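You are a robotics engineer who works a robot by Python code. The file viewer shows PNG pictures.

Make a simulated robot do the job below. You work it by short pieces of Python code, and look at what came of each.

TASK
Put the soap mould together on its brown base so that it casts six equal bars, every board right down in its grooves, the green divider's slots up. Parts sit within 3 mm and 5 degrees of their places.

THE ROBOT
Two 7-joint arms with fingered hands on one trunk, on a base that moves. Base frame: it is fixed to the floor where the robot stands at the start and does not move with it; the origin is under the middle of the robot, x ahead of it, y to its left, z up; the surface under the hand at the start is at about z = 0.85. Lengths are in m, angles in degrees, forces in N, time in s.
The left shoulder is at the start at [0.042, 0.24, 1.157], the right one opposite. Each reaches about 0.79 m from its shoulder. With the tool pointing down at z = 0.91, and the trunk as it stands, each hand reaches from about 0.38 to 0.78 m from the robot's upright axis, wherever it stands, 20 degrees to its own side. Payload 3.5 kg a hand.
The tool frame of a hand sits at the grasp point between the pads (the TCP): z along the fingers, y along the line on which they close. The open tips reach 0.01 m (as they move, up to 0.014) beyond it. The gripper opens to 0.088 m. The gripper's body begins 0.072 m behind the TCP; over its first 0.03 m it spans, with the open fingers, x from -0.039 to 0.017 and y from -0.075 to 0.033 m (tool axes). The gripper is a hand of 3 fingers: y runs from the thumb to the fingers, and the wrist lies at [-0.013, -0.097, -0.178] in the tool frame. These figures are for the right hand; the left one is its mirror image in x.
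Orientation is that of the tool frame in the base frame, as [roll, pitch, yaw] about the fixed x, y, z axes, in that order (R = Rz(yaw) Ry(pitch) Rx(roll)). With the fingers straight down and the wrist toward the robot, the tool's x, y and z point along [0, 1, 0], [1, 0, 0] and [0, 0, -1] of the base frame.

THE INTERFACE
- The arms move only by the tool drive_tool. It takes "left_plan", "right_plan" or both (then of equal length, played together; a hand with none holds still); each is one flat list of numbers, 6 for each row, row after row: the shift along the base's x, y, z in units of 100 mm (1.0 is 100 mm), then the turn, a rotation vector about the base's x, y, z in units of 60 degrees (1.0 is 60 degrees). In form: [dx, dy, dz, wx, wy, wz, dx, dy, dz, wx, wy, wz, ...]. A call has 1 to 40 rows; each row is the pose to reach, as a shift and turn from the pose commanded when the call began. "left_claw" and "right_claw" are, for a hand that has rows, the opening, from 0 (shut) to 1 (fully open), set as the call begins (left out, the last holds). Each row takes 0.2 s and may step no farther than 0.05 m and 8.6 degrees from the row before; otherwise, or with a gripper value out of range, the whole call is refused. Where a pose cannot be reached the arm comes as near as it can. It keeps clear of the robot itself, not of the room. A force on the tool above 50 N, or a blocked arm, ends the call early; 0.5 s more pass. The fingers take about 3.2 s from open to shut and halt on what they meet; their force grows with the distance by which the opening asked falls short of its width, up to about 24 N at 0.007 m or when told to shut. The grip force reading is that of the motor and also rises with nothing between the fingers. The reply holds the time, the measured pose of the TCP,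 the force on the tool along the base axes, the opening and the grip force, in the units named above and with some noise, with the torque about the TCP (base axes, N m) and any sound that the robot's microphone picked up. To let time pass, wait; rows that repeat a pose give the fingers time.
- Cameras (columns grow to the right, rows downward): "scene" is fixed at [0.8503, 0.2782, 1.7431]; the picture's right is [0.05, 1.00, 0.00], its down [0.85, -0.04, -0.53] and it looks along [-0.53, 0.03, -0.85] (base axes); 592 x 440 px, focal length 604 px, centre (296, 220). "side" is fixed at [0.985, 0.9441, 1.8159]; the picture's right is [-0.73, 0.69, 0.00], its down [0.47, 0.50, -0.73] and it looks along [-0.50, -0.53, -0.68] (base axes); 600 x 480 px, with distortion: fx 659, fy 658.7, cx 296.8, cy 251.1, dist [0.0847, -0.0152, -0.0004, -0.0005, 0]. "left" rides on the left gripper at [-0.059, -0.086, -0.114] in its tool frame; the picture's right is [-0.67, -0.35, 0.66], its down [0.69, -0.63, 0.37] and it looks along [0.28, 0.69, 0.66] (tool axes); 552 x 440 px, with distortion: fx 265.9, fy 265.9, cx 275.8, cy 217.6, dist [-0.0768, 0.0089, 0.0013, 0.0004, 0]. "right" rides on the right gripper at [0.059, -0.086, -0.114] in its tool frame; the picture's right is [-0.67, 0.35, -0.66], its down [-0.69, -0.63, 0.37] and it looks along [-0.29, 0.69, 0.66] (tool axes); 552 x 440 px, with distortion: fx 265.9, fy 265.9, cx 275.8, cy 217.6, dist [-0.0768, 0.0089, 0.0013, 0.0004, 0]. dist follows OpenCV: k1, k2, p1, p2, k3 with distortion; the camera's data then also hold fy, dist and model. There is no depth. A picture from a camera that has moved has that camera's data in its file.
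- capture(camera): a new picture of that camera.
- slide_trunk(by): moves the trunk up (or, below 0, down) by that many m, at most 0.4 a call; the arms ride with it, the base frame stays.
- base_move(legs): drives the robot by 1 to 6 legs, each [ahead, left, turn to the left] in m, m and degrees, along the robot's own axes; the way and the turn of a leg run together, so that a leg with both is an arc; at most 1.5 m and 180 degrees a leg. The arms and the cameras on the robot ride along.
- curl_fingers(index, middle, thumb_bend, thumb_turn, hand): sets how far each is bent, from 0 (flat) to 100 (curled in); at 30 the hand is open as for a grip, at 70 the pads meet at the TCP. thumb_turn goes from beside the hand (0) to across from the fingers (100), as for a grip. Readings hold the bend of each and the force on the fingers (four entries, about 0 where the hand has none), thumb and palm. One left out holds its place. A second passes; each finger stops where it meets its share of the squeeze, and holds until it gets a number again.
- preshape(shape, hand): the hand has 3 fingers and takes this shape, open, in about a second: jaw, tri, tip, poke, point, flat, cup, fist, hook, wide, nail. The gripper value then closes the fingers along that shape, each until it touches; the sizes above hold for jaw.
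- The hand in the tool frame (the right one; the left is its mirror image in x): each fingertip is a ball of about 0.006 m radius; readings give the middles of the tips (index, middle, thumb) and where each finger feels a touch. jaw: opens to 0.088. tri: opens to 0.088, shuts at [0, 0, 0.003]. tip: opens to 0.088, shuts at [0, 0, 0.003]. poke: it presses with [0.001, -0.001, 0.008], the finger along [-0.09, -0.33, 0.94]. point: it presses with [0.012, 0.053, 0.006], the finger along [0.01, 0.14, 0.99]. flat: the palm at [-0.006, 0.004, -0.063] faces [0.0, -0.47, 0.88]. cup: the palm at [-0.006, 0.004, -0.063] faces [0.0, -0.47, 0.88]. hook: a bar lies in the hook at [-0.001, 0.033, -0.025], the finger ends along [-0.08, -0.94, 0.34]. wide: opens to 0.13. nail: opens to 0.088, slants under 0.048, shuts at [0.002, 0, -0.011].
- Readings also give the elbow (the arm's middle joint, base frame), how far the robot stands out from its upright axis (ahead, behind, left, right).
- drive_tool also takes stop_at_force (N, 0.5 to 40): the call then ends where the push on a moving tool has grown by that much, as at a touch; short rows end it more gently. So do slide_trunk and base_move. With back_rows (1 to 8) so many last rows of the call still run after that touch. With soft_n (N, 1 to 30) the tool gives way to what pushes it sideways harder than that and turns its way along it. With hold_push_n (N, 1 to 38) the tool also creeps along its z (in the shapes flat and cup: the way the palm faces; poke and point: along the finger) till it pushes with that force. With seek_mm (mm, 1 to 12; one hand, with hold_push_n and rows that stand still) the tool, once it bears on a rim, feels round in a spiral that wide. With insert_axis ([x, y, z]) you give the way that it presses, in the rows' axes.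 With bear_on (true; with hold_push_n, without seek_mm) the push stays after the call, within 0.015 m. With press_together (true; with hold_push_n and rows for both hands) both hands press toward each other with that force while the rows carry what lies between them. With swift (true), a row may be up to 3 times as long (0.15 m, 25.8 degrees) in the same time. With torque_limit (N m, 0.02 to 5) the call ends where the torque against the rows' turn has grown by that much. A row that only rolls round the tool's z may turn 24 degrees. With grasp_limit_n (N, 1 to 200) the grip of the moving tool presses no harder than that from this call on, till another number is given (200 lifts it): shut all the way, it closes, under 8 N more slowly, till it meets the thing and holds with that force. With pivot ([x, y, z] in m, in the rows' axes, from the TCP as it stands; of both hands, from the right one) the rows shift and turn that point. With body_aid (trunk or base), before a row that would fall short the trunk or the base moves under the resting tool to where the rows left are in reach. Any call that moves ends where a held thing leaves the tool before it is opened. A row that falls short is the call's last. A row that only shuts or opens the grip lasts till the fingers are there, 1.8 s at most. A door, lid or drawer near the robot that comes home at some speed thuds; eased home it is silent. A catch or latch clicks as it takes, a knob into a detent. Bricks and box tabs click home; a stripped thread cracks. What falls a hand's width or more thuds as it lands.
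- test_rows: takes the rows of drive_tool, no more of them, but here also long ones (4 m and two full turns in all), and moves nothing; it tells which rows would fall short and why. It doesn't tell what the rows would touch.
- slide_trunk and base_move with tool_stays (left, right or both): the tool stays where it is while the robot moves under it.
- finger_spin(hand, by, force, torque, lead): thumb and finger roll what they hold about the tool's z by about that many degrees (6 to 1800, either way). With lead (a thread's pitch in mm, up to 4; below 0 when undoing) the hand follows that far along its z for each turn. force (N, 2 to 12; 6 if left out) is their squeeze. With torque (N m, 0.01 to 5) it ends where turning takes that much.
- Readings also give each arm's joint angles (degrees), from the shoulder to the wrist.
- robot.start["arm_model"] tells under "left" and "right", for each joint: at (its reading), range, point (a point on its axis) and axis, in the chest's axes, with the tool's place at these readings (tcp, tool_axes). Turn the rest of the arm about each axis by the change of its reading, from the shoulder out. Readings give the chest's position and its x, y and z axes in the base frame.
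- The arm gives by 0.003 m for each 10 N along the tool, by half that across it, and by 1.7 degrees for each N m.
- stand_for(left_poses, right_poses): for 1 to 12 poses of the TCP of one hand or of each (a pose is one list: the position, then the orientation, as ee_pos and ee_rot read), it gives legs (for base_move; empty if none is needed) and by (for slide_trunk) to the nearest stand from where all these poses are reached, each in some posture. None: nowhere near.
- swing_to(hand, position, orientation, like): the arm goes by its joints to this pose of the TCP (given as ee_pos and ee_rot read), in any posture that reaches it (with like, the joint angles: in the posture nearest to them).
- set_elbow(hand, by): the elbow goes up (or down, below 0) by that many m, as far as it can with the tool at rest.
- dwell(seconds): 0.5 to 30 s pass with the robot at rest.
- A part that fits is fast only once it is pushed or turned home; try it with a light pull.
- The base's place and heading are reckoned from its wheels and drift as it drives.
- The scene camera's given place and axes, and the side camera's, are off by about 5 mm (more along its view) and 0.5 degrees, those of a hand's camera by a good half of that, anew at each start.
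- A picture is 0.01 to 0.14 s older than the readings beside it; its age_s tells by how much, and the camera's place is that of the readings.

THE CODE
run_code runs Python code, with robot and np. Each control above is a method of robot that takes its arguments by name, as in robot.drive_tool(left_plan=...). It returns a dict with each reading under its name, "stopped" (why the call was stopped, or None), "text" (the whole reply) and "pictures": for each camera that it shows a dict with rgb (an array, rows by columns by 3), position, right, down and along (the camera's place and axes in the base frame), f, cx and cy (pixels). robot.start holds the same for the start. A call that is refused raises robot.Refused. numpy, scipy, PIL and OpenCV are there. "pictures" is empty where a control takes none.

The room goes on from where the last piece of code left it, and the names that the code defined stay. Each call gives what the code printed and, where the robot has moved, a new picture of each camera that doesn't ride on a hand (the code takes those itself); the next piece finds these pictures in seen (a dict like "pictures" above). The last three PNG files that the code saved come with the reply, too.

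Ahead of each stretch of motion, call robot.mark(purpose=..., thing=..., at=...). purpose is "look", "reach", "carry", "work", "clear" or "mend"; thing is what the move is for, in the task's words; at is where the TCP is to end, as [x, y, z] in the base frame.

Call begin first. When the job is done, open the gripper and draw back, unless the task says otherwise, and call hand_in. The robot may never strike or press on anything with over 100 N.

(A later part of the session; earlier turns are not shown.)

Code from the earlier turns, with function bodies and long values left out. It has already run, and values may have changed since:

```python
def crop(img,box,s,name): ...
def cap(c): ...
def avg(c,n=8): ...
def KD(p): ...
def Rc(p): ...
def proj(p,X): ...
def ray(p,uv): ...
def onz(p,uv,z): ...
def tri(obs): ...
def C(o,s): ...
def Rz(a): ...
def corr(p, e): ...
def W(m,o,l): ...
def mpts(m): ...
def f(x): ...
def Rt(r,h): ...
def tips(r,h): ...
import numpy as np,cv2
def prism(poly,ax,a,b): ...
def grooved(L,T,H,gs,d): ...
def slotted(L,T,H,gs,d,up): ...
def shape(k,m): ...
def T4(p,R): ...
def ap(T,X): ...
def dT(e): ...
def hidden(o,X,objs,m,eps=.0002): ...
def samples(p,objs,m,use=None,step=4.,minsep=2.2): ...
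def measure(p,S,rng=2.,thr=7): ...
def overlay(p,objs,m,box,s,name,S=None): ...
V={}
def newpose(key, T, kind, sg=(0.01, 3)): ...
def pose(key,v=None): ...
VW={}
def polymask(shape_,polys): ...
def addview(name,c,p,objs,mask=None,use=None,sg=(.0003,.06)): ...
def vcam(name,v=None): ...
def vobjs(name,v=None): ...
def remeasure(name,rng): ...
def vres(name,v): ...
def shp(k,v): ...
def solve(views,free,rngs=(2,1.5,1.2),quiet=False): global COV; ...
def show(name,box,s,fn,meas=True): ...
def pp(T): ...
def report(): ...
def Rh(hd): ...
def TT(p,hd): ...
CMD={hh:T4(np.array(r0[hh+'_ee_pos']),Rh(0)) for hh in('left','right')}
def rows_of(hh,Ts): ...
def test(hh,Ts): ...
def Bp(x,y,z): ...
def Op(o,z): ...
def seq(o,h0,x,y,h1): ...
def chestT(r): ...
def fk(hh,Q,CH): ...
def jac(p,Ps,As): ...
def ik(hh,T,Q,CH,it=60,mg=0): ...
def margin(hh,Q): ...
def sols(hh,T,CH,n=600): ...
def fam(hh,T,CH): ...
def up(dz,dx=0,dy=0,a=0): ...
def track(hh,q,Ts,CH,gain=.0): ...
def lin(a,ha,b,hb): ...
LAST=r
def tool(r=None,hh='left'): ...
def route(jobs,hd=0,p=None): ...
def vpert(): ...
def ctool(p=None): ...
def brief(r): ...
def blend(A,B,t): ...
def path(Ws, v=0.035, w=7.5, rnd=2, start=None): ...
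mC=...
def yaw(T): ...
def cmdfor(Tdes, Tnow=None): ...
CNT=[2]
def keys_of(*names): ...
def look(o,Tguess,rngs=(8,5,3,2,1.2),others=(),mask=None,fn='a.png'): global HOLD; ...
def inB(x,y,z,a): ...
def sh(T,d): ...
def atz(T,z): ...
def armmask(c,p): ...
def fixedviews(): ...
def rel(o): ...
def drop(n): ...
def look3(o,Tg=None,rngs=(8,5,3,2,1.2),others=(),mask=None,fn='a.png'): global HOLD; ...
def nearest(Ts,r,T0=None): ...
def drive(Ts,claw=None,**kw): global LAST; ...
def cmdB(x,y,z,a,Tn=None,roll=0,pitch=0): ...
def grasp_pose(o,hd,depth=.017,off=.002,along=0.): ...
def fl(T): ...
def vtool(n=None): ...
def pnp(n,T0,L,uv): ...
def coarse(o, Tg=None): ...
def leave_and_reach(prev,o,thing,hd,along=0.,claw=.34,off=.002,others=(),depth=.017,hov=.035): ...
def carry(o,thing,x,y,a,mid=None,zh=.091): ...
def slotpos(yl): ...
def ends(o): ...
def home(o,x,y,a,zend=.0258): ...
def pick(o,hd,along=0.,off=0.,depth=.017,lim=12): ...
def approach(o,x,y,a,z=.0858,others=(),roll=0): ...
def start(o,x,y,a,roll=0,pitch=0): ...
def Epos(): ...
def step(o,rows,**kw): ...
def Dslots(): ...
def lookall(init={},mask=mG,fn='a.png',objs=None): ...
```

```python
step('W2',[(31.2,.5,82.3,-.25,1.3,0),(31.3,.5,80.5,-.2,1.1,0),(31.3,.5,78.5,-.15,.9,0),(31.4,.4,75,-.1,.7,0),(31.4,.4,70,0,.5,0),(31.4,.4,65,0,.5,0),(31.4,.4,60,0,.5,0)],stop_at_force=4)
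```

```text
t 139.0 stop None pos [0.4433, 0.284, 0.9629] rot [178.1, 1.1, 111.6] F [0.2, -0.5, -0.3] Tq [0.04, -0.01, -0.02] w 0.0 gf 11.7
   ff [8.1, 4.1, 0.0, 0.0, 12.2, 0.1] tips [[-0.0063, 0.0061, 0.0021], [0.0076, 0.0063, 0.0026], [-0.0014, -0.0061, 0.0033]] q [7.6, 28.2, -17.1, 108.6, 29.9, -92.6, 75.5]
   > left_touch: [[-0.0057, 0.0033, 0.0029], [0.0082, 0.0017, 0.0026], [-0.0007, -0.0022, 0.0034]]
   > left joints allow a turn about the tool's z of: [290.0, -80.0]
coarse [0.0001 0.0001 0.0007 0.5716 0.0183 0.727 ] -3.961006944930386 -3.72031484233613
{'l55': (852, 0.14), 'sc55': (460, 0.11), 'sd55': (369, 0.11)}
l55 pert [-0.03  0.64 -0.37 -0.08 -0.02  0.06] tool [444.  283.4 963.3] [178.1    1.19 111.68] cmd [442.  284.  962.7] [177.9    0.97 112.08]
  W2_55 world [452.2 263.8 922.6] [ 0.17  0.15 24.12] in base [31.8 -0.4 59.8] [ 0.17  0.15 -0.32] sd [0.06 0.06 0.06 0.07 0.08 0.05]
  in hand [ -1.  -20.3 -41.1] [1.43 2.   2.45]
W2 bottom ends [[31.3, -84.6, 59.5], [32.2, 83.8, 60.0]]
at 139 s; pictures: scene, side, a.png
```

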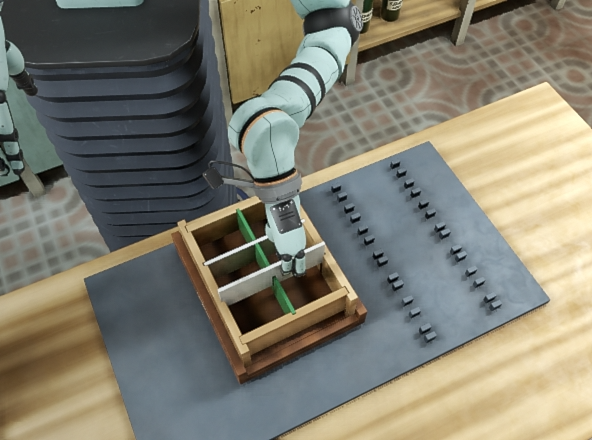

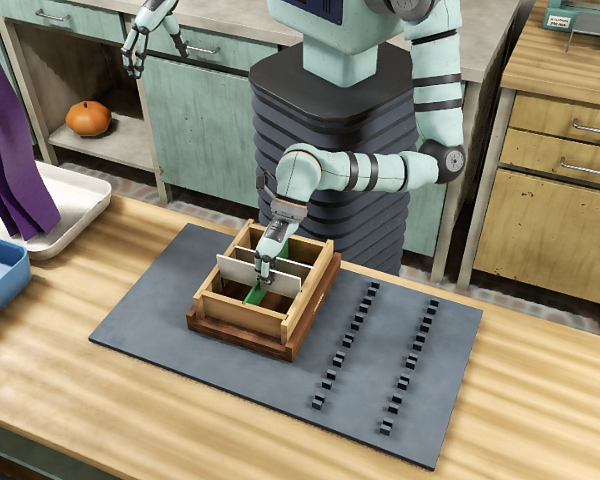

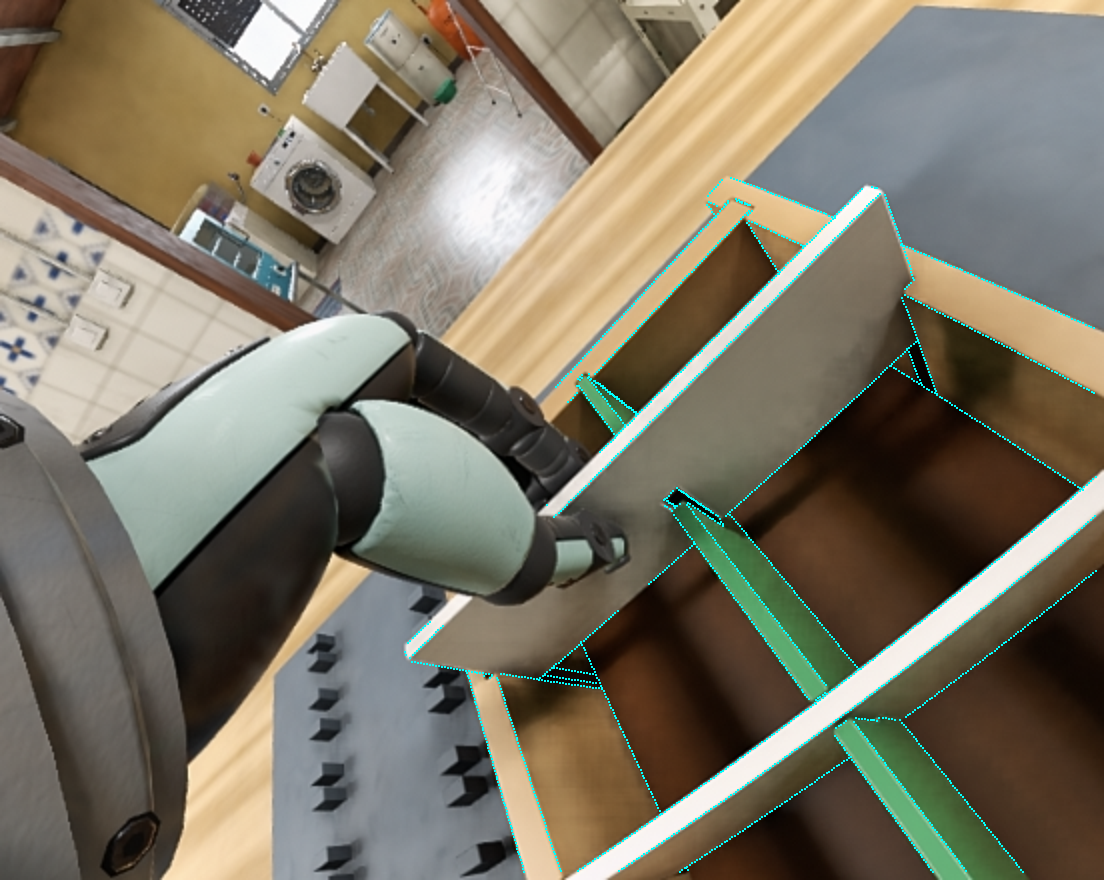

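```python
step('W2',[(31.7,.3,58.5,-.1,.2,0),(31.7,.5,56.5,0,.2,0),(31.7,.5,54.5,0,.2,0),(31.7,.5,52,0,.2,0),(31.7,.5,48,0,.2,0)],stop_at_force=4)
if LAST['stopped'] is None and rel('W2')[2,3]<.051:
    Tn=ctool();r=drive([cmdB(.0317,.0004,z,0,Tn) for z in(.044,.039,.034,.030,.028,.0268,.0258)],stop_at_force=10)
    lookall({'W2':inB(.0317,.0004,.0278,0)})
```

```text
t 140.5 stop None pos [0.4411, 0.2839, 0.9514] rot [178.2, 1.2, 112.1] F [0.5, -0.1, -0.2] Tq [0.02, -0.02, -0.01] w 0.0 gf 12.0
   ff [7.9, 4.4, 0.0, 0.1, 12.3, 0.1] tips [[-0.0063, 0.0061, 0.0021], [0.0076, 0.0063, 0.0026], [-0.0014, -0.0061, 0.0033]] q [7.4, 28.8, -18.5, 106.9, 28.4, -90.2, 76.4]
   > left_touch: [[-0.0069, 0.0032, 0.0042], [0.0085, 0.0018, 0.003], [-0.0011, -0.0018, 0.0028]]
   > left joints allow a turn about the tool's z of: [290.0, -80.0]
coarse [ 0.0012 -0.0011 -0.0001  1.6057  0.7457  0.946 ] -3.9118618207306484 -3.7770679807126153
{'l56': (852, 0.17), 'sc56': (456, 0.11), 'sd56': (366, 0.09)}
l56 pert [ 1.85  1.13 -0.79 -0.05  0.08  0.1 ] tool [443.9 286.3 952.5] [178.05   1.07 112.26] cmd [441.4 284.7 950.9] [177.75   0.93 112.39]
  W2_56 world [451.3 265.4 910.3] [ 0.03  0.27 24.27] in base [31.6  1.4 47.5] [ 0.03  0.27 -0.17] sd [0.06 0.07 0.07 0.08 0.08 0.06]
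  in hand [ -2.4 -21.3 -42.5] [1.17 2.17 2.02]
W2 bottom ends [[31.3, -82.8, 47.5], [31.8, 85.6, 47.5]]
t 142.1 stop None pos [0.4409, 0.2839, 0.9301] rot [177.5, 1.0, 112.0] F [0.8, -0.1, 1.3] Tq [0.0, 0.03, -0.03] w 0.0 gf 12.5
   ff [8.3, 4.4, 0.0, 0.0, 12.4, 0.1] tips [[-0.0063, 0.0061, 0.0021], [0.0076, 0.0063, 0.0026], [-0.0014, -0.0061, 0.0033]] q [6.9, 28.4, -20.3, 103.8, 24.5, -85.4, 76.4]
   > left_touch: [[-0.0063, 0.0024, 0.003], [0.0084, 0.0017, 0.003], [-0.0009, -0.0018, 0.0024]]
   > left joints allow a turn about the tool's z of: [290.0, -80.0]
{'l57': (847, 0.13), 'sc57': (444, 0.1), 'sd57': (355, 0.08)}
pert [-0.53 -0.53 -0.05 -0.02  0.01  0.05]
  L1_57 in base [-0.1 86.4 15.6] [-0.24  0.23 90.03] sd [0.24 0.18 0.11 0.1  0.22 0.06]
  L2_57 in base [ -0.3 -85.6  15.6] [ -0.04   0.3  -90.02] sd [0.15 0.15 0.14 0.09 0.13 0.04]
  E1_57 in base [100.4  -0.4  27.8] [ 0.01  0.19 -0.22] sd [0.15 0.11 0.15 0.1  0.15 0.08]
  E2_57 in base [-101.2    1.    27.6] [ -0.28   0.07 179.85] sd [0.72 0.65 0.86 0.61 0.46 0.6 ]
  W1_57 in base [-32.5   1.   28.3] [ 0.07 -0.11  0.03] sd [0.14 0.22 0.27 0.26 0.11 0.07]
  W2_57 in base [31.7 -0.5 28. ] [-0.03 -0.28  0.  ] sd [0.17 0.13 0.16 0.12 0.17 0.09]
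  D_57 in base [ 1.2  0.5 26.4] [-1.1   0.07 89.12] sd [0.18 0.44 0.41 0.31 0.16 0.08]
at 142 s; pictures: scene, side, a.png
```

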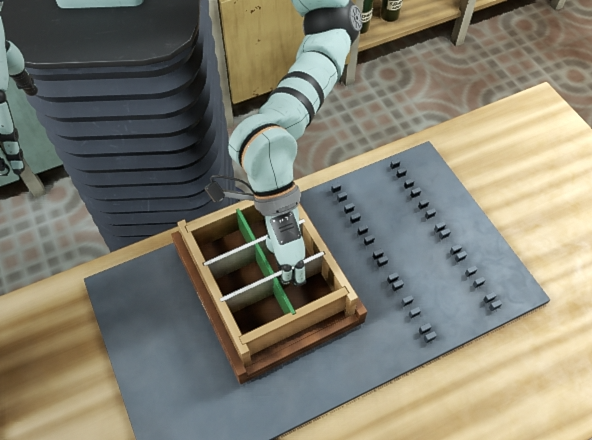

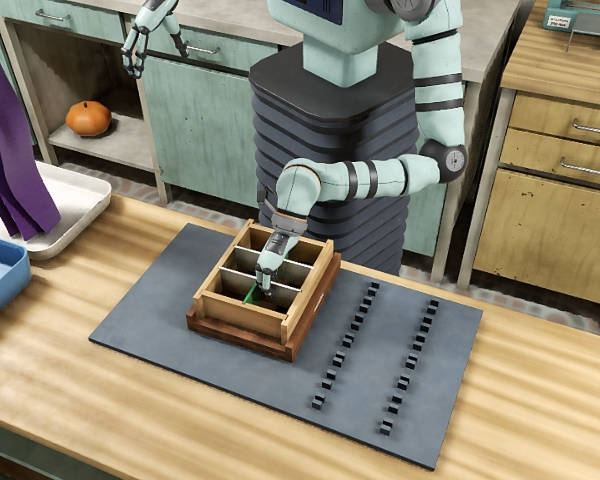

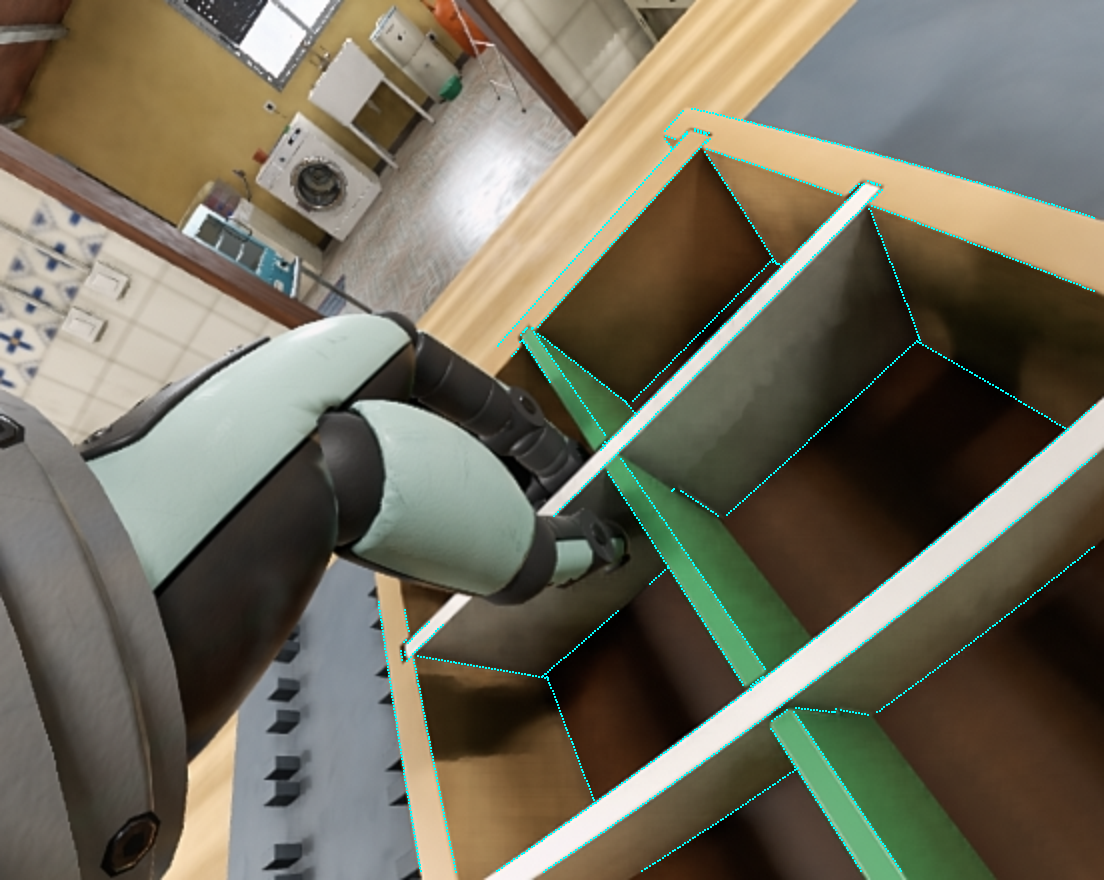

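```python
C0=CMD['left'];E=TT([.38,.44,1.10],20)
robot.mark(purpose='clear',thing='second white divider',at=fl(E))
r=drive([C0],claw=.28)
assert r['left_grip_width']>.018
Ts=path([atz(C0,.975),atz(C0,1.03),E],v=.025);tx=test('left',Ts);assert tx.startswith('every'),tx
r=drive(Ts)
lookall({'D':inB(-.0005,.0003,.0278,89.7)},mask=mC)
n=CNT[0]
crop(VW[f'sc{n}']['p']['rgb'],(160,165,380,390),5,'b.png');crop(VW[f'l{n}']['p']['rgb'],(300,20,552,280),4,'c.png')
for o in['L1','L2','E1','E2','D','W1','W2']:
    L=V[o[0]+'L']/2;H=V[o[0]+'h'];print(o,'top ends',(ap(rel(o),np.array([[0,-L,H],[0,L,H]]))*1000).round(1).tolist())
newpose('B_end',pose('B'),'mat')
for a_ in('l','sc','sd'): VW[f'{a_}{n}']['objs']['B']='B_end'
solve([f'l{n}',f'sc{n}',f'sd{n}'],keys_of('B_end'),(3,1.5));print(pp(pose('B')),pp(pose('B_end')))
```

```text
t 143.7 stop None pos [0.4408, 0.2837, 0.9296] rot [177.7, 1.0, 112.1] F [-0.6, -0.1, 0.6] Tq [0.0, -0.04, 0.0] w 0.0201 gf 0.1
   ff [0.0, 0.1, 0.0, 0.0, 0.0, 0.0] tips [[-0.0044, 0.0176, 0.0041], [0.0088, 0.0195, 0.0037], [-0.0005, -0.019, 0.0035]] q [6.8, 28.4, -20.4, 103.8, 24.4, -85.3, 76.4]
   > left_mean force: [0.18, 0.22, 0.58]
   > left joints allow a turn about the tool's z of: [290.0, -80.0]
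t 146.7 stop None pos [0.3791, 0.4393, 1.1015] rot [-179.9, 0.7, 109.6] F [-0.5, 0.2, 0.4] Tq [0.0, 0.0, -0.04] w 0.0205 gf 0.1
   ff [0.0, 0.1, 0.0, 0.0, 0.0, 0.0] tips [[-0.0044, 0.0176, 0.0041], [0.0088, 0.0195, 0.0037], [-0.0005, -0.019, 0.0035]] q [-1.0, 44.4, 16.4, 122.7, 69.5, -109.6, 63.4]
   > left joints allow a turn about the tool's z of: [150.0, -160.0]
{'l58': (425, 0.1), 'sc58': (575, 0.09), 'sd58': (417, 0.08)}
pert [-1.26  0.65 -0.52 -0.08  0.17  0.08]
  L1_58 in base [-0.3 86.5 15.9] [-0.07  0.16 89.99] sd [0.23 0.15 0.16 0.09 0.21 0.04]
  L2_58 in base [ -0.5 -85.9  15.6] [ -0.04  -0.08 -90.05] sd [0.25 0.16 0.18 0.1  0.22 0.05]
  E1_58 in base [100.5  -0.2  27.9] [ 0.05  0.16 -0.22] sd [0.14 0.19 0.16 0.12 0.14 0.06]
  E2_58 in base [-101.3    1.1   27.7] [ -0.24  -0.15 179.82] sd [0.41 0.4  0.44 0.42 0.34 0.33]
  W1_58 in base [-32.6   1.1  28.4] [-0.04  0.22  0.01] sd [0.6  0.43 0.98 0.79 0.28 0.44]
  W2_58 in base [31.3 -0.2 28. ] [ 0.06  0.13 -0.04] sd [0.16 0.29 0.28 0.23 0.15 0.1 ]
  D_58 in base [-0.5  0.3 27.9] [-0.   -0.05 89.37] sd [0.17 2.   0.19 0.17 0.18 0.06]
L1 top ends [[118.4, 86.6, 83.4], [-119.2, 86.7, 83.2]]
L2 top ends [[-119.2, -85.7, 83.2], [118.4, -85.9, 83.0]]
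E1 top ends [[100.3, -84.2, 83.2], [101.0, 83.8, 83.4]]
E2 top ends [[-100.9, 84.9, 83.5], [-101.4, -83.2, 82.8]]
D top ends [[98.6, -0.8, 83.1], [-99.6, 1.4, 83.1]]
W1 top ends [[-32.4, -83.0, 83.8], [-32.4, 85.4, 83.7]]
W2 top ends [[31.4, -84.5, 83.3], [31.5, 83.9, 83.5]]
{'l58': (421, 0.1), 'sc58': (579, 0.09), 'sd58': (415, 0.08)}
[423.2 251.1 862.8] [ 0.    0.   24.44] [423.1 251.1 862.8] [ 0.    0.   24.43]
at 147 s; pictures: scene, side, a.png, b.png, c.png
```

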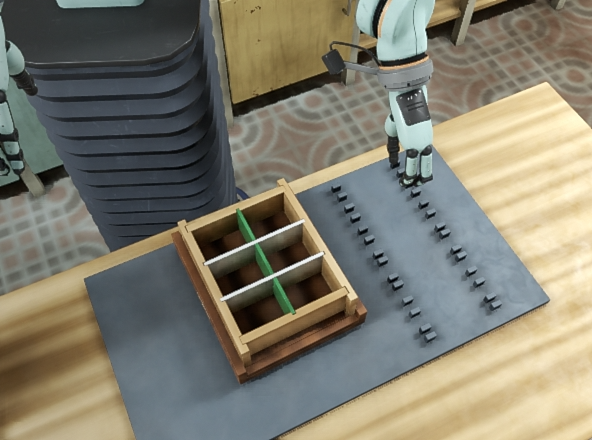

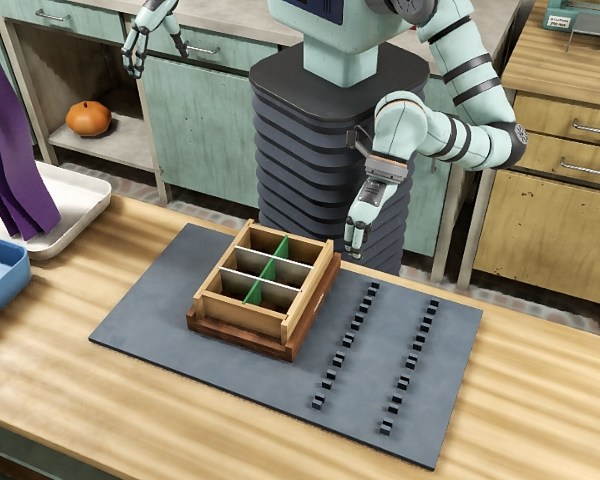

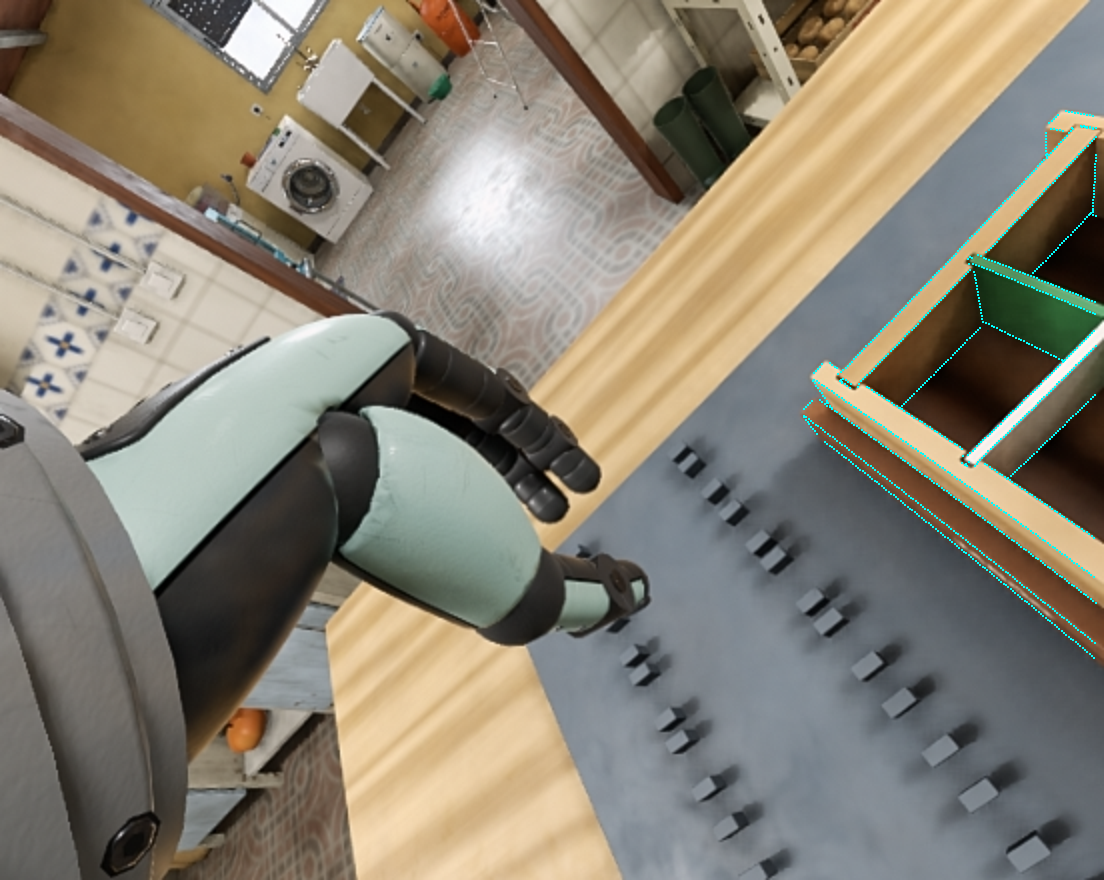

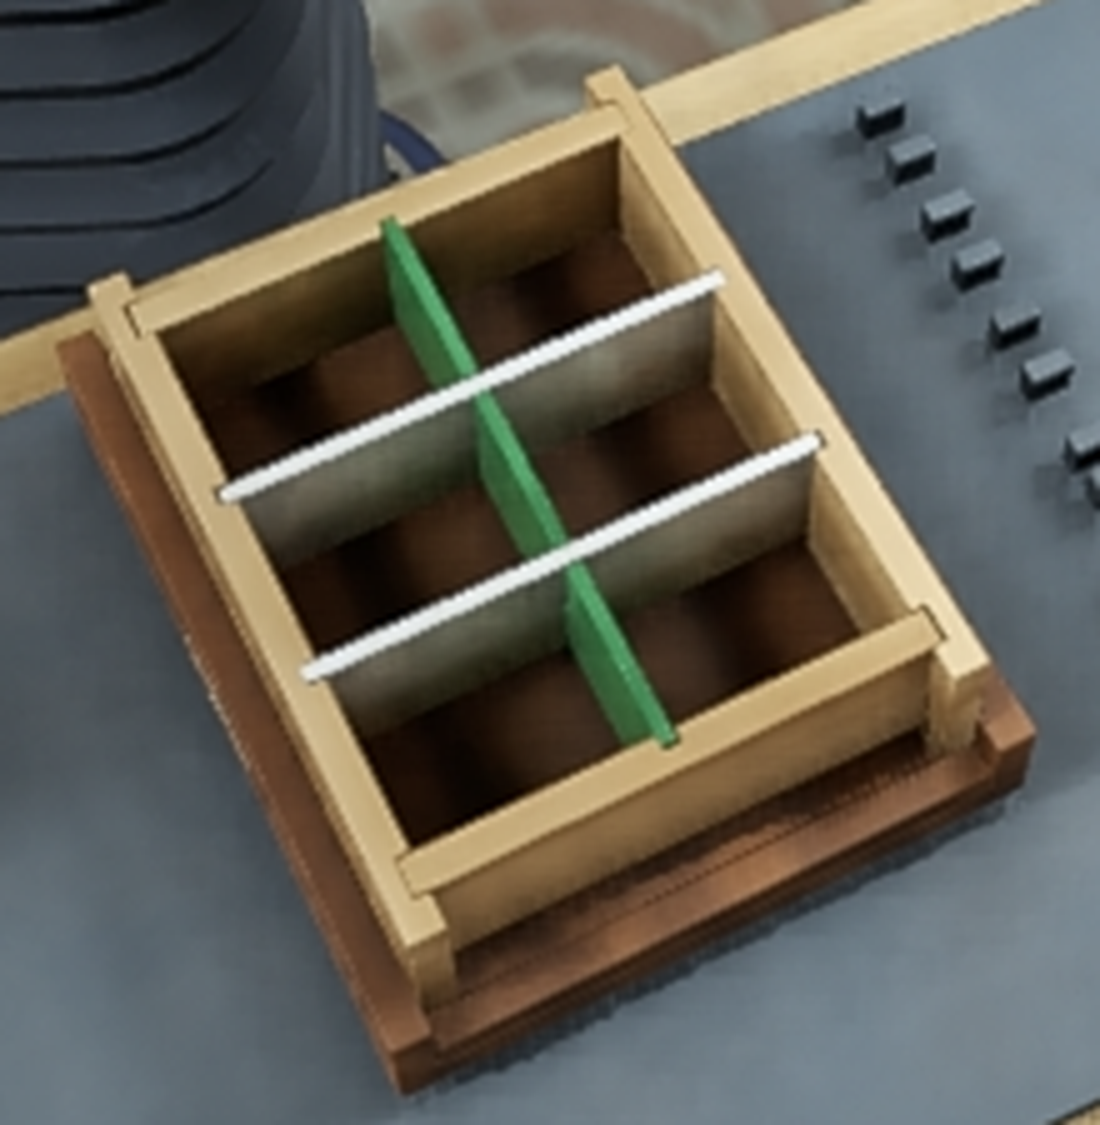

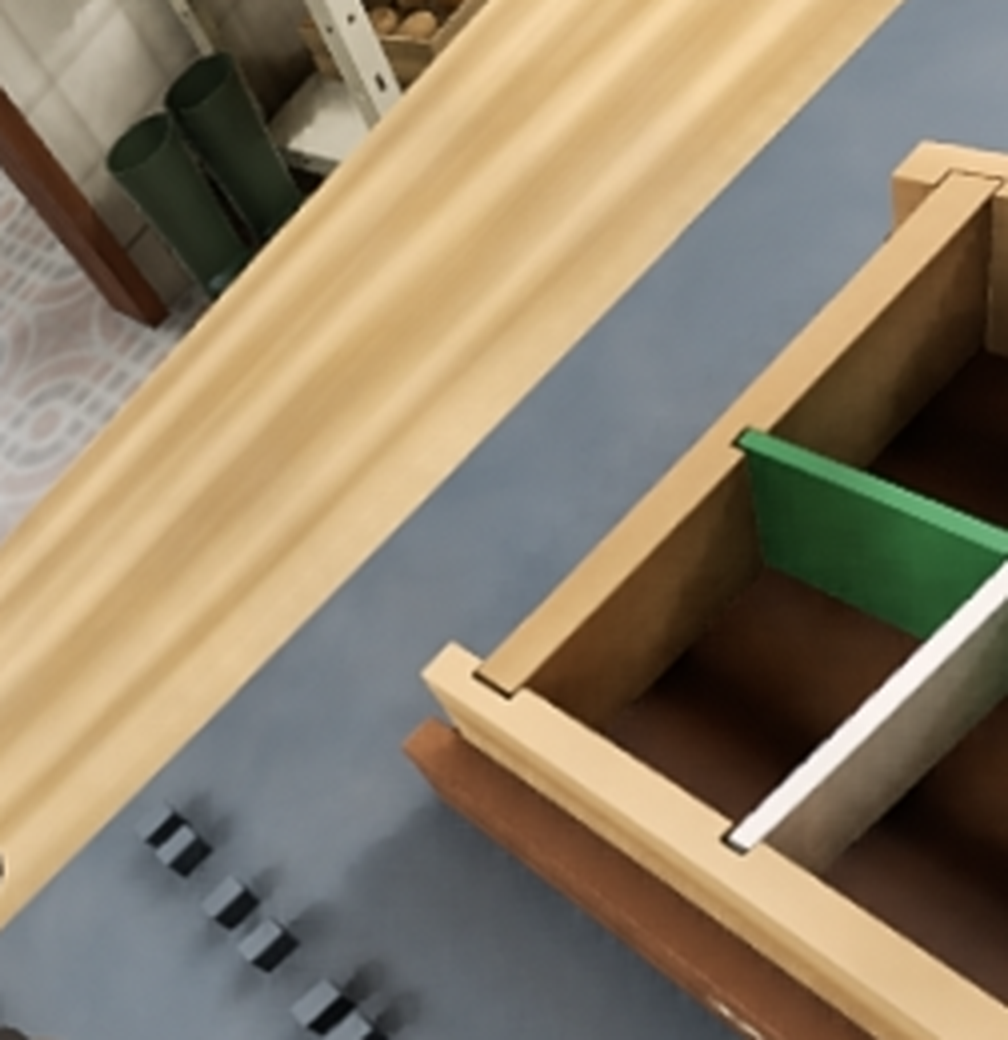

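Request:
hand_in()

```text
Handed in.
```

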